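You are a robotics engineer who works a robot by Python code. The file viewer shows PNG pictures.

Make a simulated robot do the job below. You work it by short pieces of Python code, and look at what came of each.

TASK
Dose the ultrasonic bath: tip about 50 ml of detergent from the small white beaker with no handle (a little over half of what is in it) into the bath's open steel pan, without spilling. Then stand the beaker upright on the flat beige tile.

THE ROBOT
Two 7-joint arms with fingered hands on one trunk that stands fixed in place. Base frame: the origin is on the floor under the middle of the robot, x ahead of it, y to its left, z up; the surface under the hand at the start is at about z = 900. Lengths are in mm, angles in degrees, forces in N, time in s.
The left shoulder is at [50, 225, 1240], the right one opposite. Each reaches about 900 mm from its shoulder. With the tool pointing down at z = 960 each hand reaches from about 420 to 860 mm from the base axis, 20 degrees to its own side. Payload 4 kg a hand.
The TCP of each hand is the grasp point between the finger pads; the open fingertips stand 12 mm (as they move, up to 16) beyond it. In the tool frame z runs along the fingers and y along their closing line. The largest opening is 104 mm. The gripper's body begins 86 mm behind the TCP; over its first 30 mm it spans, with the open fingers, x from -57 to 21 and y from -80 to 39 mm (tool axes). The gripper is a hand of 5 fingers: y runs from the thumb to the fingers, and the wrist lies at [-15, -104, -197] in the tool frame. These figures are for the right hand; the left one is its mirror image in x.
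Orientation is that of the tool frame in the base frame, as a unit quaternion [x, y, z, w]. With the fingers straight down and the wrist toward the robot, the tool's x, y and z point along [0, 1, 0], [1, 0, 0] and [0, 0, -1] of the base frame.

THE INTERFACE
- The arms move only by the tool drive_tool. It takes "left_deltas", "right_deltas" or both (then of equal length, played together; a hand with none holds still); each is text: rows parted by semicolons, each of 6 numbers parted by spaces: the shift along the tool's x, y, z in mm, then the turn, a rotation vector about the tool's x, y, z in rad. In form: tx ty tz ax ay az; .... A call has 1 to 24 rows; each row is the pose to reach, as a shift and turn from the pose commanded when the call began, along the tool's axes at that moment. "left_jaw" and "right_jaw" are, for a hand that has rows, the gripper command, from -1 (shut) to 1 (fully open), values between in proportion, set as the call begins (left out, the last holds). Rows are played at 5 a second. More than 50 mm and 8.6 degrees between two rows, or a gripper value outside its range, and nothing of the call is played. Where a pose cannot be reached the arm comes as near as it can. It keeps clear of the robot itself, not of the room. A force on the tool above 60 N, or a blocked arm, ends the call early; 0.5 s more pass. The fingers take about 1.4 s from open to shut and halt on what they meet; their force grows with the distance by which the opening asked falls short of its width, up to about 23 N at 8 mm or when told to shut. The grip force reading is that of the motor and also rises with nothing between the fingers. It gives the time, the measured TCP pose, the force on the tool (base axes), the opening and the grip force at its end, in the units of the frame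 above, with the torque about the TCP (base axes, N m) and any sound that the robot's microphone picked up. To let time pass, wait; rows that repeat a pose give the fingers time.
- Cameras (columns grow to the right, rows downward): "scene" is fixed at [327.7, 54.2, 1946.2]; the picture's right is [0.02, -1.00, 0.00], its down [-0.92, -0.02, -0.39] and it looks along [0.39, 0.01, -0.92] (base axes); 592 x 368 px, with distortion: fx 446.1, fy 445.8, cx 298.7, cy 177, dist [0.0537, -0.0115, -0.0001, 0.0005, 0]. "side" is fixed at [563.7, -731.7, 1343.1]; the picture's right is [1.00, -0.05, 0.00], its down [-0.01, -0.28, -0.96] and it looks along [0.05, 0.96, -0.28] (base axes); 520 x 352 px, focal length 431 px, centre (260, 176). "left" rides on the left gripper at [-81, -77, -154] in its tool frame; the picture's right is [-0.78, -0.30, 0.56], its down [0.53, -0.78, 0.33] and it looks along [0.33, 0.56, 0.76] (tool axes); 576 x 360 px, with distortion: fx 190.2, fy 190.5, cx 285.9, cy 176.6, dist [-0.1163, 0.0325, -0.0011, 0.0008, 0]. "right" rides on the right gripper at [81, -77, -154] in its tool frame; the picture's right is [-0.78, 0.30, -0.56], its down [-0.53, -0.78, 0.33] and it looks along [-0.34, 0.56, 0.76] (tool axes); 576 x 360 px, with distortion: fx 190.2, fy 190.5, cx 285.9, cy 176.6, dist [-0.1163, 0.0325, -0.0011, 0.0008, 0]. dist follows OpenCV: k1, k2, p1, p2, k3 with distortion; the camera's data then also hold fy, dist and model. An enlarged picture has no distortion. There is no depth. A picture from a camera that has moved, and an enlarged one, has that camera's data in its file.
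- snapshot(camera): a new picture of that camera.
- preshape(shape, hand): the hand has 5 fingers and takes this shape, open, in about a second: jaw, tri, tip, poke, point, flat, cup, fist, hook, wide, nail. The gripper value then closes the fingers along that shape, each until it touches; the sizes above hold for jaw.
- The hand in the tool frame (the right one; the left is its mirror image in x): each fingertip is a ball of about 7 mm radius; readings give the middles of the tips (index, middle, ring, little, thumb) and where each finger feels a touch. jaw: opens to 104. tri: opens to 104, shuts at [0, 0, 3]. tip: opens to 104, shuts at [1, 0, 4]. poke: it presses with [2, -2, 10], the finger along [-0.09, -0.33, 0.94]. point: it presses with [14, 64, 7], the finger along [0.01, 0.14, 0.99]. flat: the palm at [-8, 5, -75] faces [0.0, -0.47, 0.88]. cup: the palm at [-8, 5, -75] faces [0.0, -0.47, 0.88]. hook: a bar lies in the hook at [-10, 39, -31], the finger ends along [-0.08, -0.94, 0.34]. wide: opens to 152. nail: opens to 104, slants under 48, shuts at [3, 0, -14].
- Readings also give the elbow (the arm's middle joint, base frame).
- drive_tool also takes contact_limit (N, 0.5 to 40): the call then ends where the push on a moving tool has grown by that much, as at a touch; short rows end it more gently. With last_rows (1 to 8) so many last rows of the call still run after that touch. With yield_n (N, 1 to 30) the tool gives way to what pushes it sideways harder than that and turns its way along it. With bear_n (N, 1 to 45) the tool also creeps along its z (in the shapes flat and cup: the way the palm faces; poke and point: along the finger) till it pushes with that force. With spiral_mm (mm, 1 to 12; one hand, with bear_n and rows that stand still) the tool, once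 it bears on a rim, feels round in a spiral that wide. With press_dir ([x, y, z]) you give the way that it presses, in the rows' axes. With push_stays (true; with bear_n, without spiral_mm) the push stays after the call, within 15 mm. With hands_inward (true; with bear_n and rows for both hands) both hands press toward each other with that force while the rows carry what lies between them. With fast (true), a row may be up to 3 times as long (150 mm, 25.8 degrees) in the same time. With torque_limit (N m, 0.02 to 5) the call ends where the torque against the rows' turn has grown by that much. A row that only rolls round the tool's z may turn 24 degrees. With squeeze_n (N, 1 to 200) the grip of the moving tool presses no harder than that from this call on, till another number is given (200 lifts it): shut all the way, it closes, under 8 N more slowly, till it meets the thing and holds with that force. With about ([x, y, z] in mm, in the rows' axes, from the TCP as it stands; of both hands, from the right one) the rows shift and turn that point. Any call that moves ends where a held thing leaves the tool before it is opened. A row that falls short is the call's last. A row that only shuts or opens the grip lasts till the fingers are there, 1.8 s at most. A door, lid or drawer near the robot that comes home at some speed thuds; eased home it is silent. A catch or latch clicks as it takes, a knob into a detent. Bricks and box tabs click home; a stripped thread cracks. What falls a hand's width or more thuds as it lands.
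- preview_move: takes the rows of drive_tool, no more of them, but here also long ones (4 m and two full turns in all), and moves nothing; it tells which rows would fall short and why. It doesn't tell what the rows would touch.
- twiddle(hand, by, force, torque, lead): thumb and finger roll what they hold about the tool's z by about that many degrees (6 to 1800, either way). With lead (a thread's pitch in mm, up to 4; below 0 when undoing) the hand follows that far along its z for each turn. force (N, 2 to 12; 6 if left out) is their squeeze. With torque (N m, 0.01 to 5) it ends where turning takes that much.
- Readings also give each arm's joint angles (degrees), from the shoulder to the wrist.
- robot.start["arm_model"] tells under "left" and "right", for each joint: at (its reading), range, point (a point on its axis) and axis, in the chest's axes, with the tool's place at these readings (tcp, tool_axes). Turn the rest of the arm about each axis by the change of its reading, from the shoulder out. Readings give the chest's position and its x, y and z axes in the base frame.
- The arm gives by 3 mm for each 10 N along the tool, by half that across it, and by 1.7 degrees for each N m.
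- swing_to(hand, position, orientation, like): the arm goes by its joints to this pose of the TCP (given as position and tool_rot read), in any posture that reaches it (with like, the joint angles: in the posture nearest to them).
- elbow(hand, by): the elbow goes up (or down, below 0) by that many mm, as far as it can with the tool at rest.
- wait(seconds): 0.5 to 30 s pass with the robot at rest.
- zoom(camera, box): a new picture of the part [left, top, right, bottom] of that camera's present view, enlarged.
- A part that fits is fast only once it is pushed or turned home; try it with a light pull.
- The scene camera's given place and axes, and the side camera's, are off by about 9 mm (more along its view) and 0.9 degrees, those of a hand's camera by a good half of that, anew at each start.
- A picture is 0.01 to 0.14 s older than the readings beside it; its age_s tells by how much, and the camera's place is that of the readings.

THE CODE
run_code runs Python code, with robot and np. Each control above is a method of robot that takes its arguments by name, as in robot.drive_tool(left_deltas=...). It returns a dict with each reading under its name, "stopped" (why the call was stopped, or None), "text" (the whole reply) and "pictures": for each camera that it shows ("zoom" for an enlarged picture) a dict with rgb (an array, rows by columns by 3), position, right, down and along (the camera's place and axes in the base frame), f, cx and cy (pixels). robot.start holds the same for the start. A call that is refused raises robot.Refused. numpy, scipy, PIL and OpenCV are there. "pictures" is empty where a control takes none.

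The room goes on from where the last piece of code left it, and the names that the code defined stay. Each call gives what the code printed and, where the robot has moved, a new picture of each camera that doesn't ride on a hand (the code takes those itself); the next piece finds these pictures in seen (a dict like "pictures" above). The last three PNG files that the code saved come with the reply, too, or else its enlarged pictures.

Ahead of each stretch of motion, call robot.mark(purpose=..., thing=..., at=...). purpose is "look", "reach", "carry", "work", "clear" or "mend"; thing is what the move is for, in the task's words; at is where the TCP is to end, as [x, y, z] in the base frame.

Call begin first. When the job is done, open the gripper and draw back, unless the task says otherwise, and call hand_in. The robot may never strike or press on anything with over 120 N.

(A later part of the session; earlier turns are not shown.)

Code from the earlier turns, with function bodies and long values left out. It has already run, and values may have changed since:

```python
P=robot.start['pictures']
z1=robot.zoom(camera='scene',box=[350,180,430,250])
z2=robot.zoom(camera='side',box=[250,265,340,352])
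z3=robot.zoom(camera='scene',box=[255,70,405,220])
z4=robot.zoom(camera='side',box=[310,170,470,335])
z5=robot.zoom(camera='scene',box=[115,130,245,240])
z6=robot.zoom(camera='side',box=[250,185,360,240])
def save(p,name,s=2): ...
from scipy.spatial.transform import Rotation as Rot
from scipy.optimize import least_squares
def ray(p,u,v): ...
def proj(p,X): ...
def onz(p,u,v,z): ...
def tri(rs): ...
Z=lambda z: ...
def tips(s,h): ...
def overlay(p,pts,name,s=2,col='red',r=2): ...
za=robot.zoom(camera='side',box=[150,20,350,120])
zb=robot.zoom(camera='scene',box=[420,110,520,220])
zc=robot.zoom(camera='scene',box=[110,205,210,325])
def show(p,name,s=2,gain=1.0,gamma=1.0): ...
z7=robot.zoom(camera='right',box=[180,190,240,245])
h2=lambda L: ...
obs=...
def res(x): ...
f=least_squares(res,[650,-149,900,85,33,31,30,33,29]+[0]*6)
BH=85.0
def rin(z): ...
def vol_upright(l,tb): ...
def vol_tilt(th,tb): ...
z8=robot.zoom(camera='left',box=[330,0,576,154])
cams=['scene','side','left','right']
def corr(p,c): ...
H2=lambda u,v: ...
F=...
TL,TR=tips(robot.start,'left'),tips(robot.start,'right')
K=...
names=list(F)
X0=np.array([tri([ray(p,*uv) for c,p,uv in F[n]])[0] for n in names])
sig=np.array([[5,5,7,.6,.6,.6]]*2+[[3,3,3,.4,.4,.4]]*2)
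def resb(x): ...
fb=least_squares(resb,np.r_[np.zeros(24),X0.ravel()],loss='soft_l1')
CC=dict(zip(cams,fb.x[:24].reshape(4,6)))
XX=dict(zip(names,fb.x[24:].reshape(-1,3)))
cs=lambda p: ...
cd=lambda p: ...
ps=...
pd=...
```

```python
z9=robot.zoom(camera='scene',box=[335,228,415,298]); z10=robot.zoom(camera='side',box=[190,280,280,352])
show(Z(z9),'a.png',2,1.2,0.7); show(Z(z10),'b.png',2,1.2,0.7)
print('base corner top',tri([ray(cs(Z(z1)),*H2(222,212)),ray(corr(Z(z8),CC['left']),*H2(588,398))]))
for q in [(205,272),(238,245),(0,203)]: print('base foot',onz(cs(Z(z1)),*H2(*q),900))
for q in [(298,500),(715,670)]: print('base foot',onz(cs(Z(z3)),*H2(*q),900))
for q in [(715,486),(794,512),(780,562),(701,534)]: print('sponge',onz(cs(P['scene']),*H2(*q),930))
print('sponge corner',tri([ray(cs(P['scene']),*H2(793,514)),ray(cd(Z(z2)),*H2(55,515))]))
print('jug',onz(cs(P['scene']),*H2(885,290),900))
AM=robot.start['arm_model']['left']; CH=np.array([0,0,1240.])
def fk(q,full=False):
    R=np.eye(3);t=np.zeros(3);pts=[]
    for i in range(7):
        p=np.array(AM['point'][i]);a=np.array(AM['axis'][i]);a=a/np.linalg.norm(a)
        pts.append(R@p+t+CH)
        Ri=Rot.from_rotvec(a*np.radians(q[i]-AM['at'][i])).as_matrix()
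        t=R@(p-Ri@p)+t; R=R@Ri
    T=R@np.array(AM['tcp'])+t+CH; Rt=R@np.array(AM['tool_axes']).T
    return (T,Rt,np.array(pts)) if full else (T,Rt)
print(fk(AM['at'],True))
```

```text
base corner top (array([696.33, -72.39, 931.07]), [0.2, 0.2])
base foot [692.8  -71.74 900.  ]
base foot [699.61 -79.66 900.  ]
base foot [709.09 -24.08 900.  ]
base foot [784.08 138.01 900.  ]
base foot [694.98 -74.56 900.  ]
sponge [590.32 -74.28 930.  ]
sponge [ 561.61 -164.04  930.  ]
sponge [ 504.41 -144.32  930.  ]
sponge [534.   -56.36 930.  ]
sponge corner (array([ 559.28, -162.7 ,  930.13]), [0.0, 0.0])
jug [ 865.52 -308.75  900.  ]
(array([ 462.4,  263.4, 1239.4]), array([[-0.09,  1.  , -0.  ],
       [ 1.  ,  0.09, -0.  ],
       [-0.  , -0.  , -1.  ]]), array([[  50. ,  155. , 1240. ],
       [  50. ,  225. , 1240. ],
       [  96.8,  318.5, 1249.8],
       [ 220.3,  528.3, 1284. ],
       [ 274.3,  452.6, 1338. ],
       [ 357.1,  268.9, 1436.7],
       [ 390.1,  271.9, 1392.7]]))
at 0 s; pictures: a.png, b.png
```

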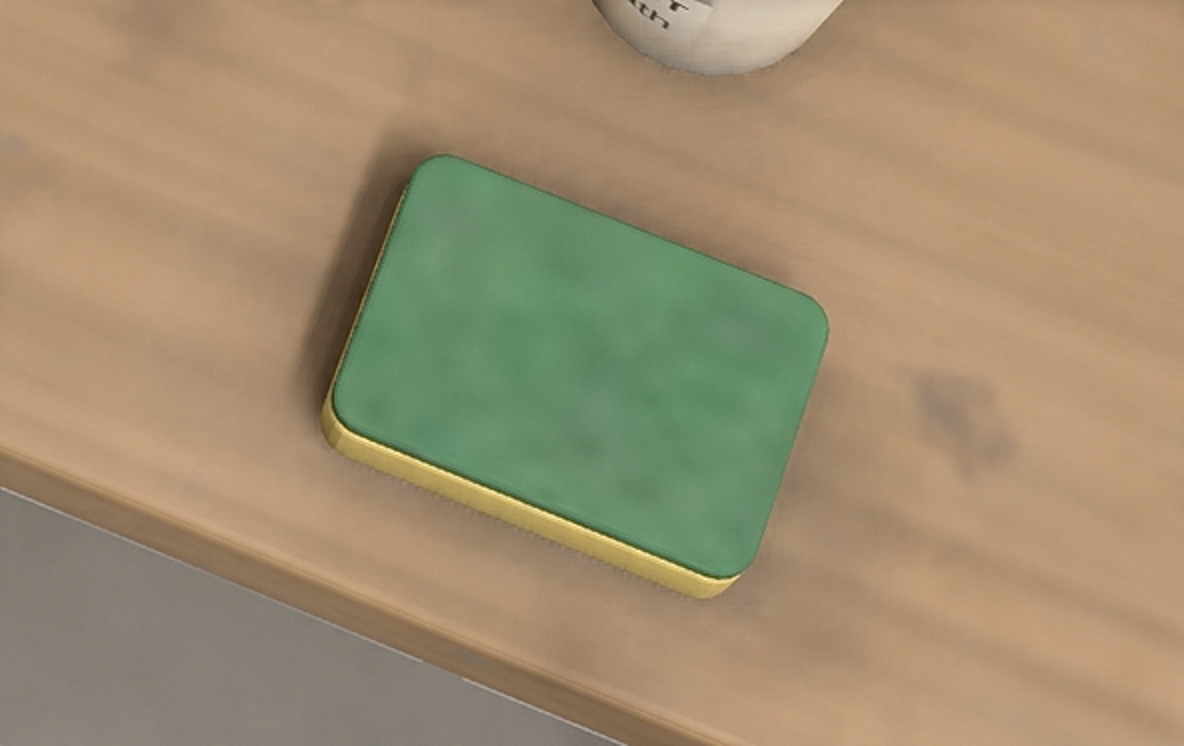

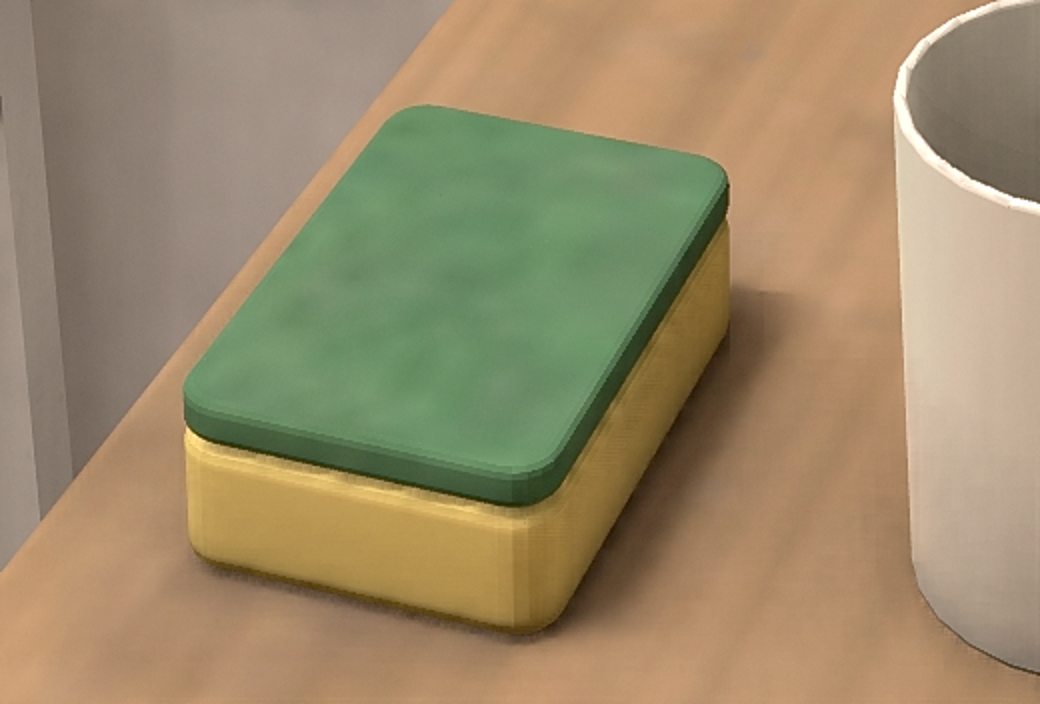

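```python
from scipy.spatial.transform import Slerp
def Rg(head,pitch):
    h,p=np.radians(head),np.radians(pitch)
    z=np.array([np.cos(h)*np.cos(p),np.sin(h)*np.cos(p),-np.sin(p)]); y=np.array([-np.sin(h),np.cos(h),0])
    return np.stack([np.cross(y,z),y,z],1)
def meas(s): return np.array(s['left_position'],float),Rot.from_quat(s['left_tool_rot']).as_matrix()
CMD=list(meas(robot.start))
def rows(poses,base=None):
    p0,R0=base or CMD
    return '; '.join(' '.join('%.4f'%v for v in np.r_[R0.T@(p-p0),Rot.from_matrix(R0.T@R).as_rotvec()]) for p,R in poses)
def steps(poses):
    L=[tuple(CMD)]+list(poses)
    return np.array([(np.linalg.norm(b[0]-a[0]),np.degrees(Rot.from_matrix(a[1].T@b[1]).magnitude())) for a,b in zip(L,L[1:])])
def brief(r):
    for k in ('stopped','clock','left_position','left_tool_rot','left_force','left_torque','left_finger_gap','left_gripper_force','left_fingertips','left_joint angles','left_elbow'):
        print(k,r.get(k))
    for k in r:
        if 'touch' in k or 'sound' in k or 'feel' in k: print(k,r[k])
def go(poses,**kw):
    global last
    r=robot.drive_tool(left_deltas=rows(poses),**kw); last=r
    if r['stopped']: CMD[:]=meas(r)
    else: CMD[:]=[np.array(poses[-1][0]),np.array(poses[-1][1])]
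    return r
def hv(a): return np.array([np.cos(np.radians(a)),np.sin(np.radians(a)),0])
UP=np.array([0,0,1.])
BK=np.array([648.,-149.,900.])
HEAD,PITCH=-55,25
RG=Rg(HEAD,PITCH); PG=BK+63*UP+7*hv(HEAD)
PRE=PG-85*RG[:,2]
def bez(Pts,t):
    Pts=[np.array(p,float) for p in Pts]
    while len(Pts)>1: Pts=[a+(b-a)*t for a,b in zip(Pts,Pts[1:])]
    return Pts[0]
def ease(n,a=0.25,b=0.25):
    t=(np.arange(n)+.5)/n; v=np.minimum(1,np.minimum(t/a if a else 1,(1-t)/b if b else 1)); s=np.cumsum(v); return s/s[-1]
def slerp(Ra,Rb,t): return Ra@Rot.from_rotvec(t*Rot.from_matrix(Ra.T@Rb).as_rotvec()).as_matrix()
print('turn',np.degrees(Rot.from_matrix(CMD[1].T@RG).magnitude()))
ts=ease(22,.15,.2)
appr=[(bez([CMD[0],CMD[0]+[40,-80,-40],PRE-110*RG[:,2]+[0,0,15],PRE],t),slerp(CMD[1],RG,t)) for t in ts]
print(steps(appr).max(0))
# beaker frame: foot centre, upright; tool in beaker frame
def tool_for(foot,Rb): return foot+Rb@(PG-BK), Rb@RG
PAN=np.array([835.7,-9.4,1020])
def pour_pose(lip,dhead,yaw,th,lipb=None):
    d=hv(dhead); Rb=Rot.from_rotvec(np.cross(UP,d)*np.radians(th)).as_matrix()@Rot.from_euler('z',yaw,degrees=True).as_matrix()
    lb=34*hv(dhead-yaw)+BH*UP
    return tool_for(lip-Rb@lb,Rb)
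for beta in (40,55):
  seq=[appr[7],appr[14],appr[-1],(PG,RG),(PG+150*UP,RG)]+[pour_pose(PAN+[-10,0,z],HEAD-beta,0,th) for th,z in((0,110),(35,75),(57,42),(75,30),(35,75),(0,110))]
  seq+=[tool_for(np.array([740,357,z]),Rot.from_euler('z',20,degrees=True).as_matrix()) for z in (1040,905)]
  print(robot.preview_move(left_deltas=rows(seq))['text'])
```

```text
turn 70.74438100436694
[28.7   3.89]
every row is in reach
left fingertips at the last pose, as now bent (base frame): [[784.0, 398.0, 972.0], [780.0, 402.0, 957.0], [771.0, 409.0, 943.0], [750.0, 420.0, 937.0], [714.0, 304.0, 967.0]]
every row is in reach
left fingertips at the last pose, as now bent (base frame): [[784.0, 398.0, 972.0], [780.0, 402.0, 957.0], [771.0, 409.0, 943.0], [750.0, 420.0, 937.0], [714.0, 304.0, 967.0]]
at 0 s; pictures: scene, side
```

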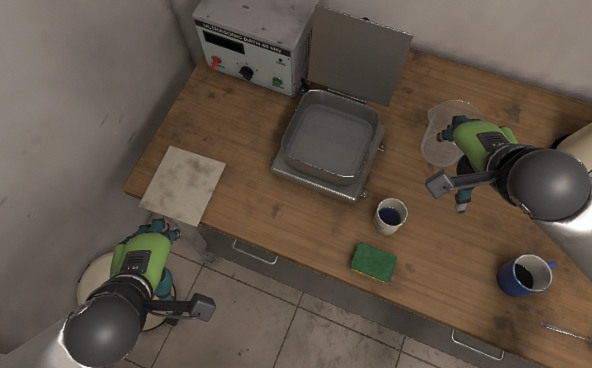

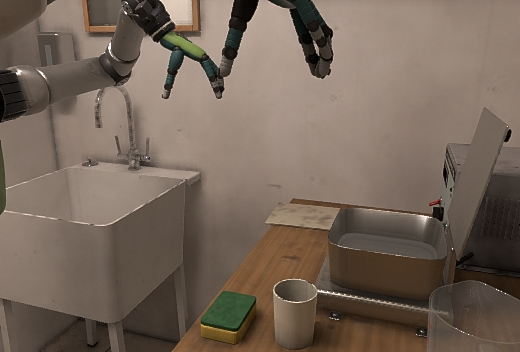

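```python
LO,HI=np.array(AM['range']).T
def ik(p,R,q0):
    def r(q):
        T,Rt=fk(q); return np.r_[T-p,200*Rot.from_matrix(R.T@Rt).as_rotvec(),0.02*(q-q0)]
    return least_squares(r,np.clip(q0,LO+.1,HI-.1),bounds=(LO,HI)).x
def trace(seq,q0,every=3):
    q=np.array(q0,float)
    for i,(p,R) in enumerate(seq):
        q=ik(p,R,q); T,Rt,pts=fk(q,True)
        if i%every==0 or i==len(seq)-1: print(i,q.round(0),'tcp',T.round(0),'elb',pts[3].round(0),'wr',pts[5].round(0))
    return q
q=trace(appr+[(PG,RG)],AM['at'])
for beta in (50,):
    q2=trace([(PG+z*UP,RG) for z in (50,100,150)]+[pour_pose(PAN+[-10,0,z],HEAD-beta,0,th) for th,z in((0,110),(10,100),(20,90),(35,75),(45,60),(57,42),(65,35),(75,30))],q,1)
```

```text
0 [ 102.   63.  -65.  122. -100.  100. -120.] tcp [ 463.  261. 1238.] elb [ 220.  528. 1283.] wr [ 357.  268. 1435.]
3 [  98.   62.  -66.  124. -104.   94. -109.] tcp [ 478.  227. 1219.] elb [ 230.  524. 1273.] wr [ 362.  253. 1409.]
6 [  91.   57.  -68.  127. -114.   86.  -93.] tcp [ 499.  169. 1183.] elb [ 254.  510. 1252.] wr [ 368.  218. 1357.]
9 [  83.   50.  -71.  128. -130.   81.  -76.] tcp [ 522.  103. 1139.] elb [ 289.  480. 1217.] wr [ 376.  171. 1294.]
12 [  74.   40.  -75.  124. -149.   77.  -60.] tcp [ 547.   35. 1091.] elb [ 320.  436. 1166.] wr [ 386.  117. 1223.]
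15 [  81.   31.  -96.  116. -164.   70.  -32.] tcp [ 573.  -27. 1046.] elb [ 356.  388. 1190.] wr [ 397.   62. 1152.]
18 [ 115.   -5. -147.  106. -164.   60.   38.] tcp [ 598.  -77. 1010.] elb [ 372.  183. 1372.] wr [ 410.   13. 1091.]
21 [ 112.   -8. -147.  101. -164.   62.   42.] tcp [608. -92. 999.] elb [ 377.  167. 1352.] wr [ 415.   -4. 1071.]
22 [ 102.  -15. -147.   81. -162.   55.   37.] tcp [ 652. -155.  963.] elb [ 382.  125. 1293.] wr [ 460.  -63. 1033.]
0 [ 109.  -13. -144.   86. -158.   53.   35.] tcp [ 652. -155. 1013.] elb [ 374.  132. 1335.] wr [ 460.  -63. 1083.]
1 [ 116.  -12. -142.   89. -153.   51.   33.] tcp [ 652. -155. 1063.] elb [ 362.  140. 1375.] wr [ 460.  -63. 1133.]
2 [ 123.  -11. -140.   91. -148.   48.   29.] tcp [ 652. -155. 1113.] elb [ 346.  148. 1411.] wr [ 460.  -63. 1183.]
3 [ 107.    6. -144.   59. -164.   17.   23.] tcp [ 839.   18. 1108.] elb [ 388.  249. 1330.] wr [ 647.  109. 1178.]
4 [ 109.    4. -147.   59. -158.   20.   12.] tcp [ 839.   21. 1103.] elb [ 387.  237. 1335.] wr [ 644.  100. 1179.]
5 [ 109.    3. -147.   60. -154.   24.   -1.] tcp [ 840.   23. 1099.] elb [ 387.  231. 1336.] wr [ 641.   90. 1178.]
6 [ 108.    1. -147.   60. -151.   31.  -17.] tcp [ 840.   25. 1094.] elb [ 388.  218. 1334.] wr [ 636.   71. 1173.]
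7 [ 107.   -1. -147.   59. -151.   36.  -25.] tcp [ 840.   24. 1085.] elb [ 389.  209. 1327.] wr [ 633.   57. 1162.]
8 [ 105.   -3. -147.   58. -153.   41.  -35.] tcp [ 840.   23. 1075.] elb [ 391.  197. 1315.] wr [ 628.   41. 1145.]
9 [ 104.   -4. -147.   57. -154.   45.  -41.] tcp [ 839.   21. 1072.] elb [ 392.  189. 1309.] wr [ 625.   29. 1137.]
10 [ 103.   -6. -147.   56. -156.   48.  -49.] tcp [ 838.   17. 1073.] elb [ 392.  179. 1302.] wr [ 622.   16. 1129.]
at 0 s; pictures: none, as the robot has not moved
```

```python
def ik_sw(p,R,q0,q3):
    def r(q):
        T,Rt=fk(q); return np.r_[T-p,200*Rot.from_matrix(R.T@Rt).as_rotvec(),2*(q[2]-q3)]
    f=least_squares(r,q0); return f.x,f.cost
def wrap(q): return (q+180)%360-180
def enum(p,R,q3s=(-20,-40,-60,-80,-100)):
    for q3 in q3s:
        q,c=ik_sw(p,R,np.array([60,20,q3,90,-150,50,-40.]),q3); q=wrap(q)
        if q[5]<0: q=wrap(q*[1,1,1,1,1,-1,1]+[0,0,0,0,180,0,180])
        alt=wrap(np.array([q[4]+180,-q[5],q[6]+180]))
        print('  ',q.round(0),'alt',alt.round(0),'elb',fk(q,True)[2][3].round(0),round(c,2))
for hd,pt in((-55,25),(-75,25),(-75,35),(-90,30)):
    print('grasp',hd,pt); enum(PG,Rg(hd,pt))
for yaw in (0,-20):
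  for th,z in((0,110),(40,65),(72,30)):
    print('pour',yaw,th); enum(*pour_pose(PAN+[-10,0,z],HEAD+yaw-50,yaw,th),q3s=(-30,-60,-90))
for yaw in (0,20):
    print('tile',yaw); enum(*tool_for(np.array([740,357,905.]),Rot.from_euler('z',yaw,degrees=True).as_matrix()),q3s=(-30,-60,-90))
```

```text
grasp -55 25
   [ 19. -26. -20.  81. 151.  38. -94.] alt [-29. -38.  86.] elb [168.  67. 950.] 0.0
   [ 28. -10. -40.  81. 154.  47. -68.] alt [-26. -47. 112.] elb [226. 154. 945.] 0.0
   [ 41.   1. -60.  81. 161.  54. -47.] alt [-19. -54. 133.] elb [289. 215. 983.] 0.0
   [ 56.   7. -80.  81. 169.  59. -28.] alt [-11. -59. 152.] elb [ 341.  245. 1046.] 0.0
   [  71.    7. -100.   81.  177.   61.  -10.] alt [ -3. -61. 170.] elb [ 379.  245. 1121.] 0.0
grasp -75 25
   [  25.  -16.  -20.   80. -167.   40. -124.] alt [ 13. -40.  56.] elb [211. 124. 945.] 0.0
   [  34.   -1.  -40.   80. -169.   37.  -96.] alt [ 11. -37.  84.] elb [257. 205. 958.] 0.0
   [  45.    9.  -60.   80. -173.   34.  -68.] alt [  7. -34. 112.] elb [ 305.  260. 1002.] 0.0
   [  59.   13.  -80.   80. -178.   33.  -41.] alt [  2. -33. 139.] elb [ 346.  287. 1063.] 0.0
   [  72.   13. -100.   80.  176.   33.  -16.] alt [ -4. -33. 164.] elb [ 378.  287. 1132.] 0.0
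grasp -75 35
   [  28.  -18.  -20.   80. -176.   50. -123.] alt [  4. -50.  57.] elb [222. 111. 957.] 0.0
   [  37.   -3.  -40.   80. -171.   48.  -99.] alt [  9. -48.  81.] elb [270. 193. 969.] 0.0
   [  49.    7.  -60.   80. -167.   45.  -77.] alt [ 13. -45. 103.] elb [ 319.  250. 1016.] 0.0
   [  62.   12.  -80.   80. -166.   42.  -56.] alt [ 14. -42. 124.] elb [ 358.  277. 1080.] 0.0
   [  76.   12. -100.   80. -166.   38.  -34.] alt [ 14. -38. 146.] elb [ 385.  277. 1152.] 0.0
grasp -90 30
   [  33.  -11.  -20.   73. -146.   49. -142.] alt [ 34. -49.  38.] elb [254. 150. 965.] 0.0
   [  41.    1.  -40.   73. -139.   39. -125.] alt [ 41. -39.  55.] elb [290. 220. 984.] 0.0
   [  51.   10.  -60.   73. -136.   29. -106.] alt [ 44. -29.  74.] elb [ 326.  268. 1029.] 0.0
   [  63.   14.  -80.   73. -140.   20.  -83.] alt [ 40. -20.  97.] elb [ 358.  292. 1086.] 0.0
   [  75.   14. -100.   73. -160.   14.  -45.] alt [ 20. -14. 135.] elb [ 382.  292. 1148.] 0.0
pour 0 0
   [  59.    3.  -30.   59. -165.   42.  -92.] alt [ 15. -42.  88.] elb [ 359.  235. 1075.] 0.0
   [  70.   14.  -60.   59. -156.   37.  -67.] alt [ 24. -37. 113.] elb [ 376.  294. 1131.] 0.0
   [  84.   18.  -90.   59. -151.   30.  -43.] alt [ 29. -30. 137.] elb [ 388.  313. 1205.] 0.0
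pour 0 40
   [  57.   -1.  -30.   59.  168.   44. -111.] alt [-12. -44.  69.] elb [ 353.  206. 1065.] 0.0
   [  68.   10.  -60.   59. -180.   46.  -88.] alt [  0. -46.  92.] elb [ 377.  267. 1121.] 0.0
   [  83.   13.  -90.   59. -169.   44.  -66.] alt [ 11. -44. 114.] elb [ 392.  287. 1196.] 0.0
pour 0 72
   [  54.   -7.  -30.   56.  143.   41. -124.] alt [-37. -41.  56.] elb [ 341.  174. 1051.] 0.0
   [  65.    4.  -60.   56.  158.   49. -104.] alt [-22. -49.  76.] elb [ 372.  233. 1101.] 0.0
   [ 79.   8. -90.  56. 174.  52. -84.] alt [ -6. -52.  96.] elb [ 393.  254. 1174.] 0.0
pour -20 0
   [  68.    4.  -30.   39. -118.   37. -139.] alt [ 62. -37.  41.] elb [ 381.  240. 1125.] 0.0
   [  75.   11.  -60.   39.  -94.   27. -133.] alt [ 86. -27.  47.] elb [ 388.  276. 1160.] 0.0
   [  85.   14.  -90.   39.  -61.   17. -139.] alt [119. -17.  41.] elb [ 393.  288. 1207.] 0.0
pour -20 40
   [  62.    3.  -30.   50. -149.   31. -149.] alt [ 31. -31.  31.] elb [ 368.  233. 1092.] 0.0
   [  71.   12.  -60.   50. -143.   23. -125.] alt [ 37. -23.  55.] elb [ 381.  281. 1138.] 0.0
   [  83.   15.  -90.   50. -145.   16.  -94.] alt [ 35. -16.  86.] elb [ 391.  297. 1199.] 0.0
pour -20 72
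   [  56.    0.  -30.   55. -177.   24. -157.] alt [  3. -24.  23.] elb [ 349.  217. 1058.] 0.0
   [  66.   11.  -60.   55.  176.   24. -118.] alt [ -4. -24.  62.] elb [ 372.  272. 1109.] 0.0
   [ 80.  14. -90.  55. 171.  25. -84.] alt [ -9. -25.  96.] elb [ 389.  291. 1177.] 0.0
tile 0
   [  37.   43.  -30.   69. -105.   23. -132.] alt [ 75. -23.  48.] elb [ 222.  458. 1042.] 0.0
   [  51.   53.  -60.   69.  -92.   10. -125.] alt [ 88. -10.  55.] elb [ 232.  492. 1105.] 0.0
   [ 68.  55. -90.  69.  63.   2.  96.] alt [-117.   -2.  -84.] elb [ 250.  501. 1159.] 0.0
tile 20
   [  33.   41.  -30.   80. -169.   32.  -65.] alt [ 11. -32. 115.] elb [ 212.  447. 1022.] 0.0
   [  48.   52.  -60.   80. -178.   30.  -34.] alt [  2. -30. 146.] elb [ 229.  488. 1094.] 0.0
   [ 67.  55. -90.  80. 174.  30.  -9.] alt [ -6. -30. 171.] elb [ 252.  499. 1156.] 0.0
at 0 s; pictures: none, as the robot has not moved
```

```python
def sol(p,R,q3):
    q,c=ik_sw(p,R,np.array([60,20,q3,80,-140,45,-90.]),q3); q=wrap(q)
    if q[5]<0: q=wrap(q*[1,1,1,1,1,-1,1]+[0,0,0,0,180,0,180])
    if q[4]>60:q[4]-=360
    return q,c
def setgrasp(hd,pt):
    global HEAD,PITCH,RG,PG
    HEAD,PITCH=hd,pt; RG=Rg(HEAD,PITCH); PG=BK+63*UP+7*hv(HEAD)
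def B(u,v,z): return u*hv(-21.5)+v*hv(68.5)+z*UP
for hd,pt in ((-85,25),(-85,35),(-95,25),(-95,35),(-75,40)):
    print('grasp',hd,pt,[sol(BK+63*UP+7*hv(hd),Rg(hd,pt),q3)[0][3:].round(0) for q3 in (-50,-75,-100)])
for pt in (25,35):
  setgrasp(-85,pt)
  for beta in (0,20,35,50):
    for psi in (-60,-75,-90,-105):
        o=[]
        for th,z in ((0,1130),(72,1050)):
          for q3 in (-60,-90):
            q,c=sol(*pour_pose(B(755,297,z),psi-beta,psi-HEAD,th),q3); o.append(str(q[3:].round(0))+('!' if c>1 else ''))
        print(pt,'beta',beta,'psi',psi,*o)
```

```text
grasp -85 25 [array([  76., -147.,   30., -103.]), array([  76., -158.,   22.,  -68.]), array([  76., -183.,   19.,  -19.])]
grasp -85 35 [array([  77., -152.,   42., -104.]), array([  77., -151.,   33.,  -78.]), array([  77., -159.,   25.,  -46.])]
grasp -95 25 [array([  70., -118.,   30., -131.]), array([  70., -113.,   16., -114.]), array([  70., -165.,    3.,  -40.])]
grasp -95 35 [array([  72., -131.,   39., -124.]), array([  72., -125.,   26., -106.]), array([  72., -131.,   13.,  -77.])]
grasp -75 40 [array([  80., -169.,   52.,  -91.]), array([  80., -162.,   48.,  -66.]), array([  80., -159.,   41.,  -41.])]
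25 beta 0 psi -60 [  71. -152.   38.  -70.] [  71. -151.   30.  -43.] [   7. -154.   73. -124.]! [   7. -124.   72. -123.]!
25 beta 0 psi -75 [  59. -110.   29. -113.] [  59.  -93.   15. -106.] [   7. -148.   66. -140.]! [   7. -118.   65. -138.]!
25 beta 0 psi -90 [  35.  -66.   40. -164.] [  35.  -31.   33. -174.] [   7. -140.   60. -157.]! [   7. -110.   59. -156.]!
25 beta 0 psi -105 [  7. -51.  58. 171.]! [  7. -20.  57. 169.]! [   7. -129.   56. -177.]! [   7.  -99.   54. -176.]!
25 beta 20 psi -60 [  68. -150.   36.  -72.] [  68. -149.   28.  -46.] [  40. -172.   73. -121.] [  40. -145.   69. -110.]
25 beta 20 psi -75 [  55. -106.   28. -119.] [  55.  -84.   15. -116.] [  48. -163.   64. -134.] [  48. -141.   57. -120.]
25 beta 20 psi -90 [  26.  -62.   42. -170.] [  26.  -27.   37. -178.] [  49. -150.   53. -150.] [  49. -131.   44. -137.]
25 beta 20 psi -105 [  7. -51.  56. 172.]! [  7. -20.  55. 170.]! [  43. -129.   44. -176.] [  43. -107.   34. -167.]
25 beta 35 psi -60 [  65. -148.   35.  -74.] [  65. -147.   26.  -48.] [  57. -184.   62. -118.] [  57. -164.   61. -100.]
25 beta 35 psi -75 [  51. -103.   28. -122.] [  51.  -77.   15. -122.] [  60. -172.   48. -130.] [  60. -160.   44. -108.]
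25 beta 35 psi -90 [  15.  -57.   45. -177.] [ 15. -25.  42. 179.] [  56. -149.   34. -152.] [  56. -145.   26. -128.]
25 beta 35 psi -105 [  7. -52.  54. 172.]! [  7. -21.  53. 170.]! [  45. -106.   27.  162.] [ 45. -80.  16. 163.]
25 beta 50 psi -60 [  62. -147.   34.  -76.] [  62. -145.   25.  -50.] [  63. -198.   45. -107.] [  63. -186.   49.  -85.]
25 beta 50 psi -75 [  47. -100.   28. -126.] [  47.  -72.   16. -128.] [  62. -184.   26. -118.] [  62. -189.   28.  -84.]
25 beta 50 psi -90 [  7. -55.  46. 179.]! [  7. -23.  45. 177.]! [  53. -121.   10. -180.] [  53. -213.    5.  -61.]
25 beta 50 psi -105 [  7. -52.  53. 172.]! [  7. -21.  52. 170.]! [ 32. -43.  28. 101.] [32.  1. 25. 83.]
35 beta 0 psi -60 [  69. -146.   48.  -80.] [  69. -137.   37.  -60.] [   7. -160.   76. -127.]! [   7. -129.   75. -126.]!
35 beta 0 psi -75 [  58. -117.   39. -113.] [  58.  -99.   25. -105.] [   7. -156.   69. -141.]! [   7. -126.   68. -140.]!
35 beta 0 psi -90 [  37.  -81.   44. -156.] [  37.  -48.   35. -163.] [   7. -150.   63. -157.]! [   7. -120.   61. -155.]!
35 beta 0 psi -105 [  7. -61.  57. 172.]! [  7. -31.  56. 171.]! [   7. -140.   57. -174.]! [   7. -110.   55. -173.]!
35 beta 20 psi -60 [  66. -145.   46.  -82.] [  66. -135.   36.  -63.] [  21. -177.   72. -125.] [  21. -147.   70. -119.]
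35 beta 20 psi -75 [  54. -114.   38. -117.] [  54.  -93.   25. -111.] [  41. -171.   67. -136.] [  41. -146.   63. -124.]
35 beta 20 psi -90 [  28.  -77.   45. -163.] [  28.  -44.   38. -168.] [  47. -161.   58. -149.] [  47. -140.   51. -135.]
35 beta 20 psi -105 [  7. -62.  55. 173.]! [  7. -31.  54. 171.]! [  47. -145.   47. -168.] [  47. -126.   39. -155.]
35 beta 35 psi -60 [  63. -144.   45.  -83.] [  63. -133.   34.  -65.] [  49. -190.   68. -120.] [  49. -166.   67. -105.]
35 beta 35 psi -75 [  50. -112.   37. -120.] [  50.  -89.   25. -115.] [  57. -181.   55. -130.] [  57. -164.   53. -111.]
35 beta 35 psi -90 [  18.  -73.   46. -169.] [  18.  -40.   42. -173.] [  58. -166.   40. -145.] [  58. -157.   36. -122.]
35 beta 35 psi -105 [  7. -62.  54. 173.]! [  7. -31.  53. 172.]! [  52. -135.   28. -176.] [  52. -130.   18. -153.]
35 beta 50 psi -60 [  59. -143.   44.  -85.] [  59. -131.   33.  -67.] [  60. -203.   54. -110.] [  59. -186.   58.  -91.]
35 beta 50 psi -75 [  46. -110.   36. -122.] [  46.  -86.   25. -119.] [  62. -193.   37. -117.] [  62. -188.   40.  -91.]
35 beta 50 psi -90 [   7.  -68.   47. -176.]! [   7.  -37.   45. -177.]! [  58. -170.   17. -138.] [  58. -192.   18.  -88.]
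35 beta 50 psi -105 [  7. -62.  53. 174.]! [  7. -31.  51. 172.]! [ 46. -69.  14. 121.] [46. 13.  8. 65.]
at 0 s; pictures: none, as the robot has not moved
```

```python
def hand_spheres(gap):
    g=(gap-104)/2; S=[]
    def chain(pts,rs):
        for (a,b,ra,rb) in zip(pts,pts[1:],rs,rs[1:]):
            for t in np.linspace(0,1,4): S.append(np.r_[np.array(a)*(1-t)+np.array(b)*t,ra*(1-t)+rb*t])
    chain([(-6,58+g,3),(-8,58+g*.9,-16),(-10,52+g*.7,-38),(-12,28,-82)],[8,9,10,12])
    chain([(11,59+g,4),(11,64+g*.9,-14),(11,62+g*.7,-38),(10,30,-82)],[8,9,10,12])
    chain([(28,60+g,0),(28,61+g*.9,-17),(29,55+g*.7,-39),(29,27,-85)],[8,9,10,12])
    chain([(43,57+g,-19),(45,51+g*.9,-33),(46,42+g*.7,-52),(47,20,-90),(42,-25,-120)],[7,8,9,11,16])
    chain([(0,-59-g,2),(0,-54-g*.8,-22),(0,-44-g*.5,-59),(0,-38,-110)],[9,10,13,19])
    chain([(15,5,-95),(15,-30,-118),(15,-62,-140),(15,-104,-197)],[20,25,42,50])
    S.append(np.array([-85,-80,-160,28]))
    return np.array(S)
Rb_=Rot.from_euler('z',21.5,degrees=True).as_matrix()
def sdbox(X,lo,hi,r=0):
    lo=np.array(lo,float);hi=np.array(hi,float);c=(lo+hi)/2;h=(hi-lo)/2
    d=np.abs(X-c)-h; dxy=np.linalg.norm(np.maximum(d[:,:2]+r,0),axis=1)+np.minimum((d[:,:2]+r).max(1),0)-r
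    return dxy,d[:,2]
def sd(X,lo,hi,r=0,hollow=False):
    a,b=sdbox(X,lo,hi,r)
    if hollow:a=np.abs(a)
    return np.hypot(np.maximum(a,0),np.maximum(b,0))+np.minimum(np.maximum(a,b),0)
def clear(p,R,gap,held=False):
    S=hand_spheres(gap); X=p+S[:,:3]@R.T; r=S[:,3]
    if held:
        a=np.linspace(0,2*np.pi,24,endpoint=False)
        Y=np.vstack([np.c_[(29.7+4.3*z/BH)*np.cos(a),(29.7+4.3*z/BH)*np.sin(a),0*a+z] for z in np.linspace(0,BH,8)])+BK
        Y=(Y-PG)@RG@R.T+p; X=np.vstack([X,Y]); r=np.r_[r,np.zeros(len(Y))]
    U=X@Rb_.T
    o=dict(pan=sd(U,[682,200,900],[880,396,1020],30,True),base=sd(U,[672,183,900],[905,415,935],6),sponge=sd(U,[521,48,900],[582,148,931],6),
       lid=sd(U,[885,190,1000],[935,405,1240]),box=sd(U,[875,440,900],[1100,700,1090]),table=X[:,2]-900,
       rhand=sd(X,[490,-260,1295],[690,-80,1500]))
    if not held:
        z=np.clip(X[:,2]-900,0,BH); a=np.hypot(*(X[:,:2]-BK[:2]).T)-(29.7+4.3*z/BH); o['beaker']=np.hypot(np.maximum(a,0),np.maximum(X[:,2]-985,0))
    return {k:float((v-r).min()) for k,v in o.items()}
def minclear(seq,gap,held=False):
    L=[clear(p,R,gap,held) for p,R in seq]
    return {k:(round(min(l[k] for l in L)),int(np.argmin([l[k] for l in L]))) for k in L[0]}
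setgrasp(-85,28)
fh=hv(HEAD)
PRE=PG+70*UP-35*fh; RPRE=Rg(-83,34)
ts=ease(20,.15,.25)
appr=[(bez([CMD[0],CMD[0]+[50,-90,-30],PRE+[-25,75,70],PRE],t),slerp(CMD[1],RPRE,t)) for t in ts]
fin=[(bez([PRE,PG+30*UP-22*fh,PG],t),slerp(RPRE,RG,min(1,t*1.2))) for t in ease(8,.25,.5)]
print(steps(appr).max(0))
print(minclear(appr,96)); print(minclear(fin,96))
q=trace(appr+fin,AM['at'])
pv=robot.preview_move(left_deltas=rows(appr+fin[1::2])); print(pv['text'],pv.keys())
```

```text
[34.7  3.5]
{'pan': (20, 19), 'base': (66, 19), 'sponge': (93, 19), 'lid': (187, 19), 'box': (307, 14), 'table': (101, 19), 'rhand': (48, 13), 'beaker': (37, 19)}
{'pan': (19, 1), 'base': (11, 7), 'sponge': (34, 7), 'lid': (181, 4), 'box': (312, 0), 'table': (27, 7), 'rhand': (84, 0), 'beaker': (9, 7)}
0 [ 102.   63.  -65.  122. -100.  100. -120.] tcp [ 463.  261. 1238.] elb [ 221.  528. 1283.] wr [ 358.  268. 1436.]
3 [  97.   59.  -66.  120. -102.   92. -113.] tcp [ 489.  213. 1220.] elb [ 244.  515. 1274.] wr [ 380.  248. 1413.]
6 [  91.   51.  -68.  117. -110.   82. -102.] tcp [ 528.  136. 1186.] elb [ 285.  485. 1251.] wr [ 416.  204. 1367.]
9 [  83.   41.  -70.  112. -120.   71.  -93.] tcp [ 570.   51. 1144.] elb [ 325.  441. 1215.] wr [ 453.  150. 1307.]
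12 [  75.   31.  -72.  103. -131.   60.  -86.] tcp [ 608.  -30. 1098.] elb [ 351.  389. 1168.] wr [ 488.   97. 1239.]
15 [  68.   22.  -71.   93. -142.   48.  -80.] tcp [ 636.  -95. 1055.] elb [ 358.  341. 1119.] wr [ 513.   53. 1169.]
18 [  63.   19.  -71.   88. -147.   41.  -78.] tcp [ 645. -120. 1034.] elb [ 354.  321. 1094.] wr [ 521.   38. 1133.]
21 [  61.   18.  -71.   86. -148.   37.  -78.] tcp [ 646. -127. 1017.] elb [ 350.  315. 1082.] wr [ 523.   35. 1111.]
24 [  56.   15.  -71.   79. -152.   28.  -78.] tcp [ 648. -147.  977.] elb [ 339.  296. 1055.] wr [ 528.   24. 1058.]
27 [  55.   13.  -71.   77. -153.   26.  -78.] tcp [ 649. -156.  963.] elb [ 337.  285. 1048.] wr [ 529.   15. 1042.]
every row is in reach
left fingertips at the last pose, as now bent (base frame): [[708.0, -156.0, 967.0], [709.0, -149.0, 952.0], [709.0, -137.0, 938.0], [704.0, -114.0, 934.0], [592.0, -163.0, 962.0]] dict_keys(['stopped', 'text', 'every row is in reach', 'left fingertips at the last pose, as now bent (base frame)', 'pictures'])
at 0 s; pictures: scene, side
```

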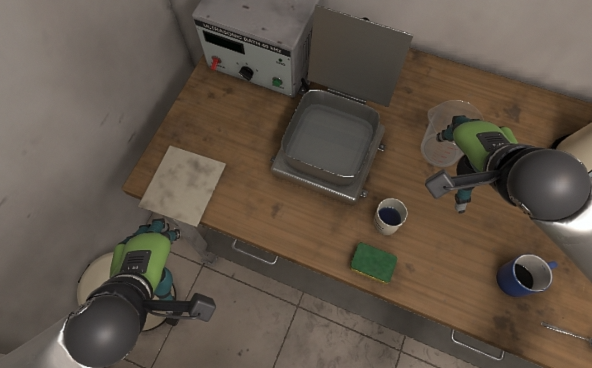

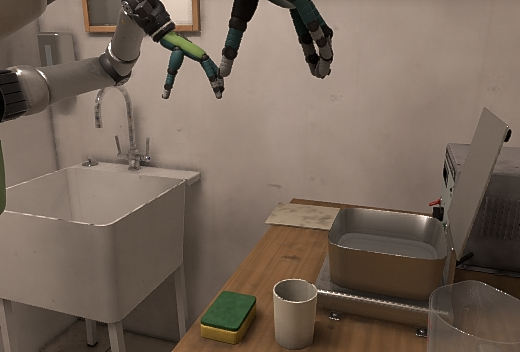

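```python
PRE=PG+70*UP-35*fh+[-4,0,0]
appr=[(bez([CMD[0],CMD[0]+[50,-90,-40],PRE+[-25,75,60],PRE],t),slerp(CMD[1],RPRE,t)) for t in ease(20,.15,.25)]
robot.mark(purpose='reach',thing='small white beaker',at=[float(v) for v in PG])
r=go(appr,left_jaw=0.85); print(r['text'])
print(CMD[0],meas(r)[0],np.degrees(Rot.from_matrix(CMD[1].T@meas(r)[1]).as_rotvec()))
L1=robot.snapshot(camera='left')['pictures']['left']
def circ(c,r,n=36,R=np.eye(3)):
    a=np.linspace(0,2*np.pi,n,endpoint=False); return np.array(c)+np.c_[r*np.cos(a),r*np.sin(a),0*a]@R.T
overlay(L1,np.vstack([circ(BK+BH*UP,34),circ(BK,29.7),tips(r,'left')]),'a.png',2,r=1.5)
```

```text
clock: 4.3
left_position: [641.1, -121.0, 1033.0]
left_tool_rot: [0.585, 0.662, -0.31, 0.351]
left_force: [-0.2, 0.5, -1.1]
left_torque: [-0.04, 0.02, 0.0]
left_finger_gap: 96.3
left_gripper_force: 0.1
left_shape: jaw
left_fingertips: [[-5.9, 55.0, 4.1], [11.0, 54.9, 4.3], [28.5, 56.6, -0.3], [42.6, 52.7, -17.4], [-0.4, -55.8, 2.4]]
left_joint angles: [63.2, 19.1, -71.1, 88.4, -147.5, 40.9, -76.5]
left_elbow: [352.4, 319.0, 1095.0]
right_position: [607.6, -175.0, 1315.1]
right_tool_rot: [0.674, 0.739, 0.0, -0.001]
right_force: [-0.6, 0.4, 0.0]
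right_torque: [-0.02, -0.01, 0.0]
right_finger_gap: 103.6
right_gripper_force: 0.1
right_shape: jaw
right_fingertips: [[5.9, 57.9, 3.5], [-10.8, 58.4, 4.6], [-28.0, 59.1, 0.2], [-43.1, 56.6, -18.8], [0.3, -58.2, 1.7]]
right_joint angles: [109.5, 36.6, -72.3, 84.5, 77.7, -93.3, 41.0]
right_elbow: [324.9, -419.5, 1345.8]
left joints allow a turn about the tool's z of: [130.0, -130.0]
chest position: [-0.4, 0.5, 1239.6]
chest axes: [[1.0, 0.0, 0.0], [0.0, 1.0, 0.0], [0.0, 0.0, 1.0]]
[ 641.56 -121.11 1033.  ] [ 641.1 -121.  1033. ] [-0.07  0.15 -0.03]
at 4 s; pictures: scene, side, a.png
```

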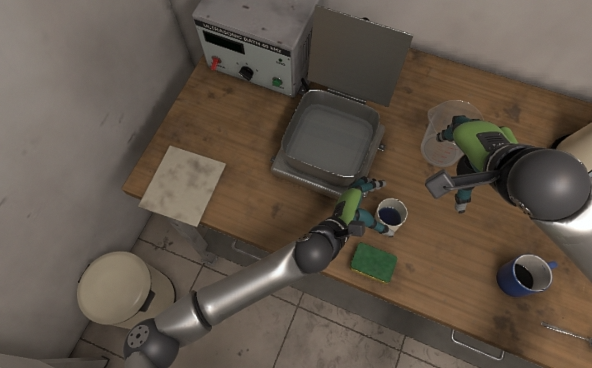

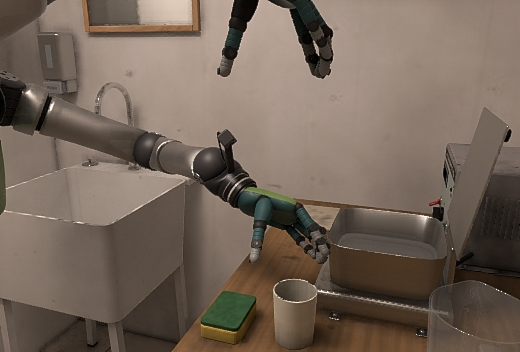

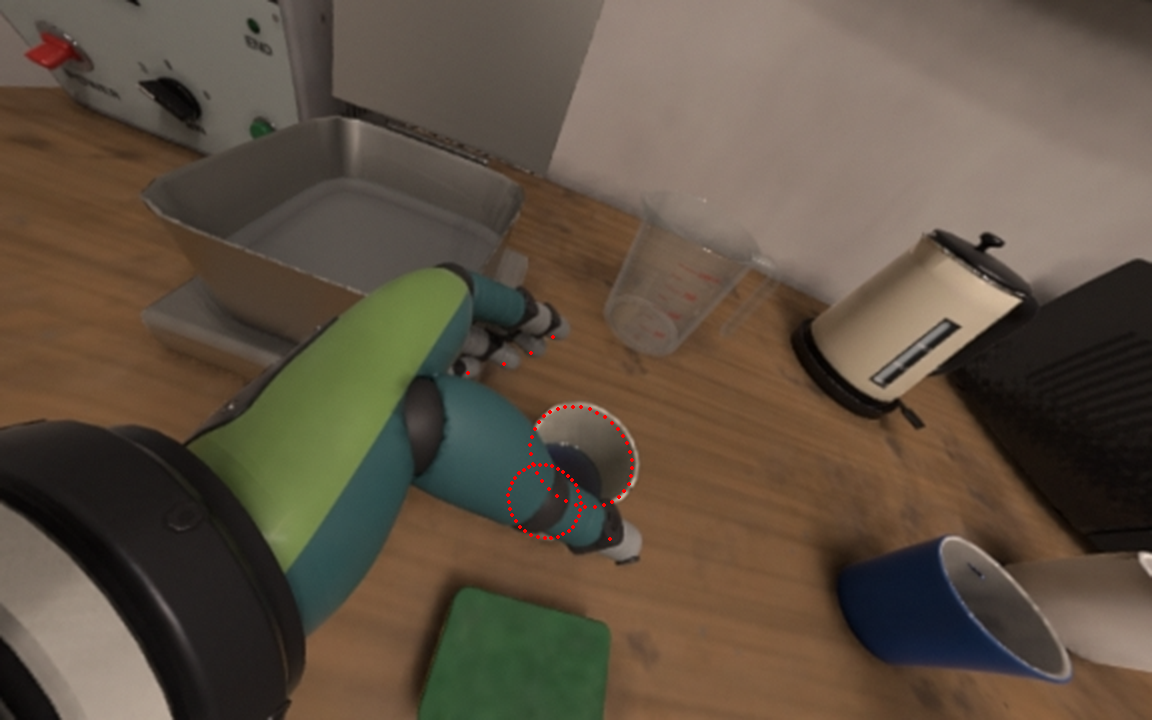

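```python
ya=Z(robot.zoom(camera='scene',box=[335,165,425,250])); yb=Z(robot.zoom(camera='side',box=[225,205,355,352]))
pts=np.vstack([circ(BK+BH*UP,34),circ(BK,29.7),tips(r,'left')])
overlay(cs(ya),pts,'a.png');overlay(cd(yb),pts,'b.png')
yc=Z(robot.zoom(camera='left',box=[215,140,345,290])); overlay(yc,pts,'c.png')
```

```text
at 4 s; pictures: a.png, b.png, c.png
```

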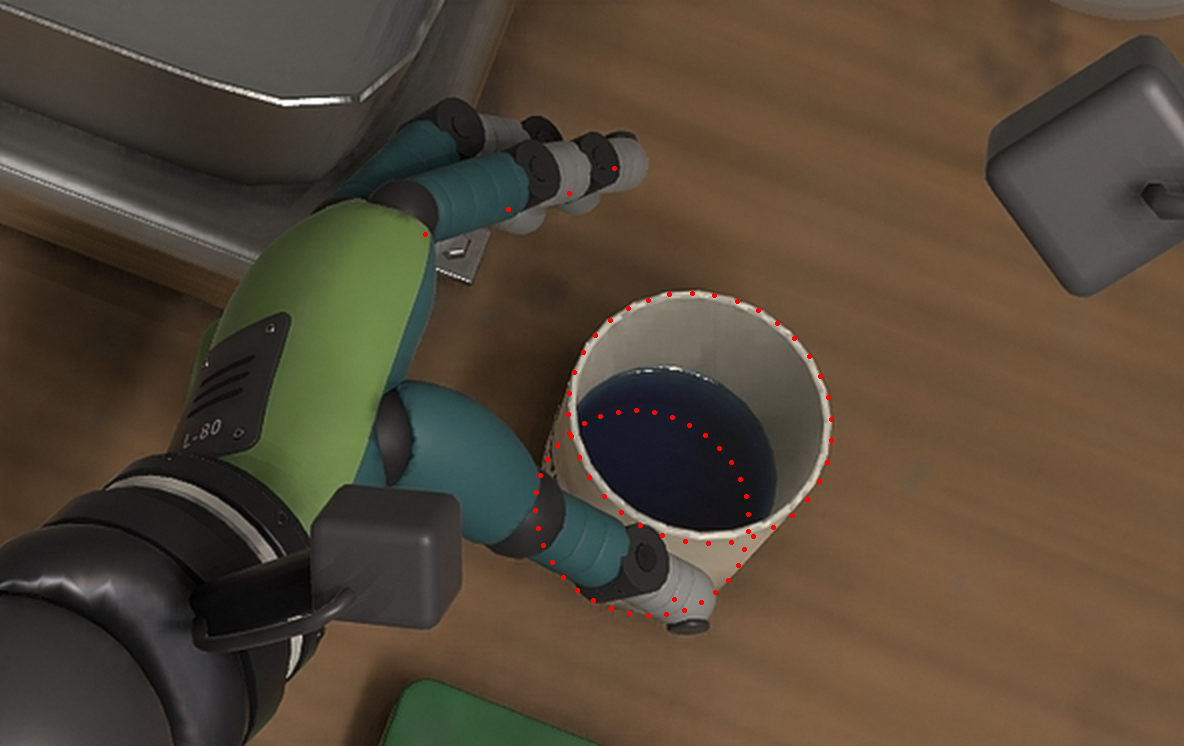

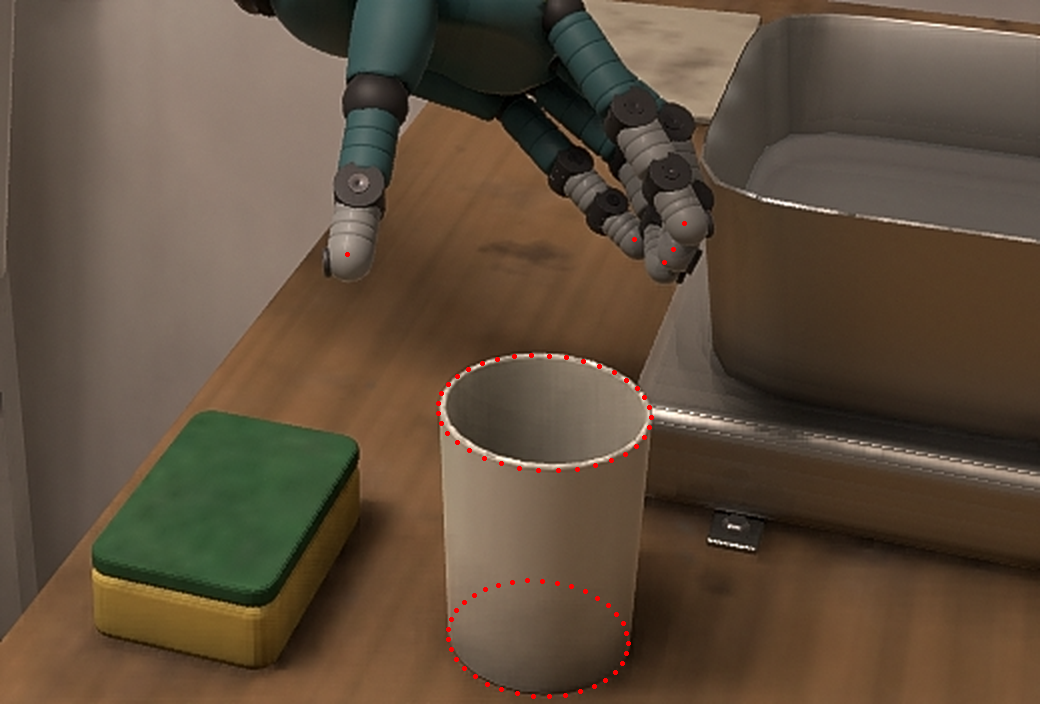

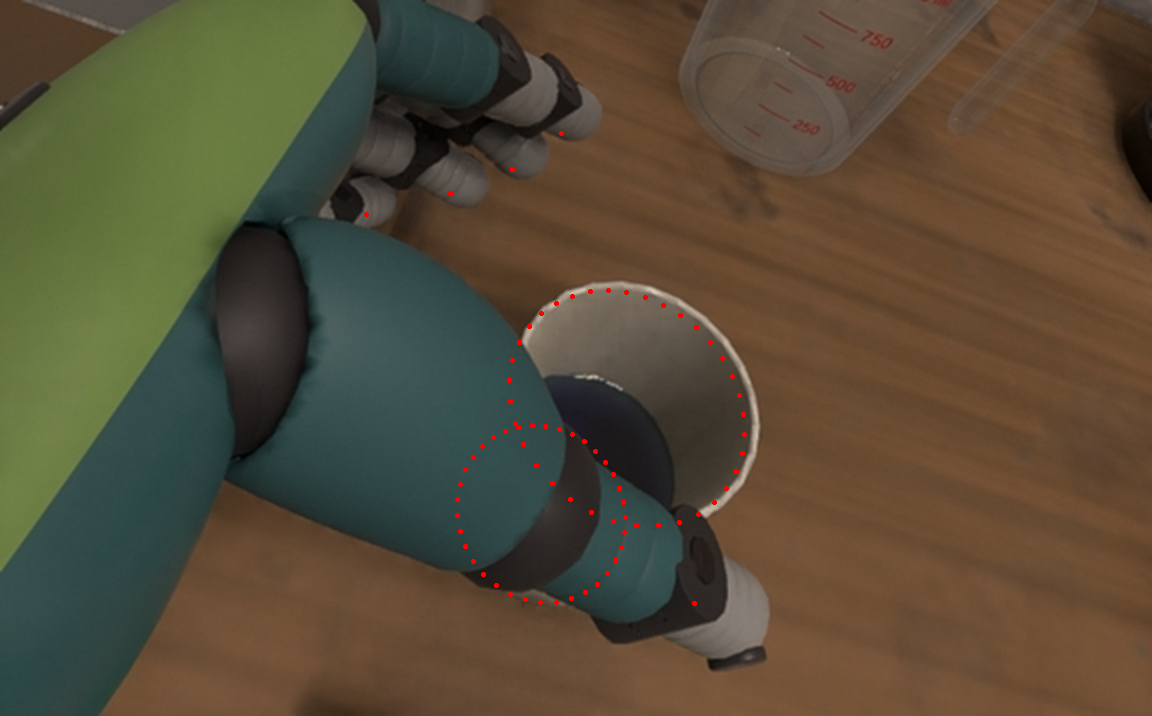

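```python
BK=np.array([648.,-147.5,900.]); setgrasp(-85,28)
fin=[(bez([PRE,PG+30*UP-22*fh,PG],t),slerp(RPRE,RG,min(1,t*1.2))) for t in ease(8,.25,.5)]
print(minclear(fin,96))
r=go(fin); brief(r)
if not r['stopped'] and np.linalg.norm(r['left_force'])<3:
    r=go([(PG,RG)],left_jaw=-1,squeeze_n=16); print(r['text'])
```

```text
{'pan': (21, 1), 'base': (10, 7), 'sponge': (34, 7), 'lid': (181, 5), 'box': (315, 0), 'table': (27, 7), 'rhand': (84, 0), 'beaker': (9, 7)}
stopped None
clock 6.2
left_position [650.5, -153.4, 962.9]
left_tool_rot [0.579, 0.633, -0.347, 0.378]
left_force [0.2, 0.2, 0.4]
left_torque [0.01, -0.03, -0.01]
left_finger_gap 96.3
left_gripper_force 0.1
left_fingertips [[-5.9, 55.0, 4.1], [11.0, 54.9, 4.3], [28.5, 56.6, -0.3], [42.6, 52.7, -17.4], [-0.4, -55.8, 2.4]]
left_joint angles [55.7, 13.2, -71.4, 76.3, -152.5, 25.9, -77.3]
left_elbow [337.4, 286.3, 1050.2]
clock: 8.1
left_position: [650.2, -153.6, 963.4]
left_tool_rot: [0.579, 0.633, -0.347, 0.378]
left_force: [-0.1, -0.6, 0.4]
left_mean force: [-0.14, -0.01, 0.05]
left_torque: [-0.01, -0.03, 0.01]
left_finger_gap: 55.5
left_gripper_force: 15.8
left_shape: jaw
left_fingertips: [[-6.5, 33.4, 4.2], [11.7, 34.9, 3.9], [26.9, 36.1, 0.4], [43.2, 30.6, -12.3], [0.3, -35.5, 2.6]]
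left_touch: [[-6.1, 29.9, 3.9], [11.1, 30.4, 2.6], [26.0, 31.4, 1.6], -, [-0.2, -33.6, -5.6]]
left_joint angles: [55.8, 13.2, -71.3, 76.3, -152.5, 26.0, -77.3]
left_elbow: [340.1, 285.0, 1050.2]
right_position: [607.5, -175.1, 1315.2]
right_tool_rot: [0.674, 0.739, 0.0, -0.001]
right_force: [-0.8, -0.3, -0.3]
right_mean force: [0.0, 0.04, -0.14]
right_torque: [0.01, -0.02, 0.0]
right_finger_gap: 103.6
right_gripper_force: 0.1
right_shape: jaw
right_fingertips: [[5.9, 57.9, 3.5], [-10.8, 58.4, 4.6], [-28.0, 59.1, 0.2], [-43.1, 56.6, -18.8], [0.3, -58.2, 1.7]]
right_joint angles: [109.5, 36.6, -72.3, 84.5, 77.7, -93.3, 41.0]
right_elbow: [324.9, -419.5, 1345.8]
left joints allow a turn about the tool's z of: [90.0, -120.0]
chest position: [-0.5, 0.5, 1239.6]
chest axes: [[1.0, 0.0, 0.0], [0.0, 1.0, 0.0], [0.0, 0.0, 1.0]]
at 8 s; pictures: scene, side
```

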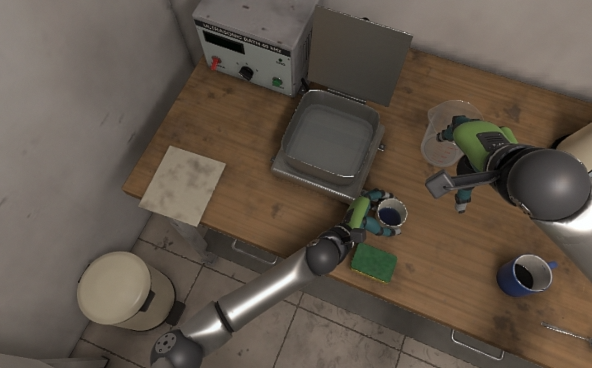

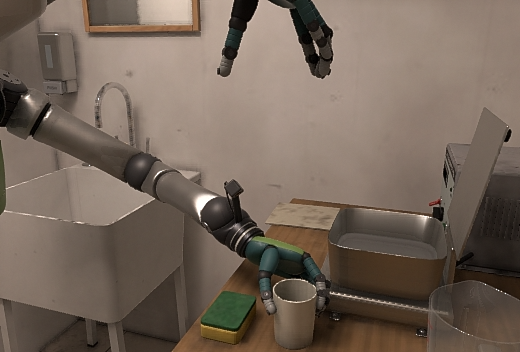

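```python
G0=meas(r); Sg=r
ya=Z(robot.zoom(camera='scene',box=[350,180,430,250])); yb=Z(robot.zoom(camera='side',box=[250,265,340,352]))
pts=np.vstack([circ(BK+BH*UP,34),circ(BK,29.7),tips(r,'left')])
overlay(cs(ya),pts,'a.png');overlay(cd(yb),pts,'b.png')
HB=[260,150,360,260]
yc0=Z(robot.zoom(camera='left',box=HB)); overlay(yc0,pts,'c.png')
```

```text
at 8 s; pictures: a.png, b.png, c.png
```

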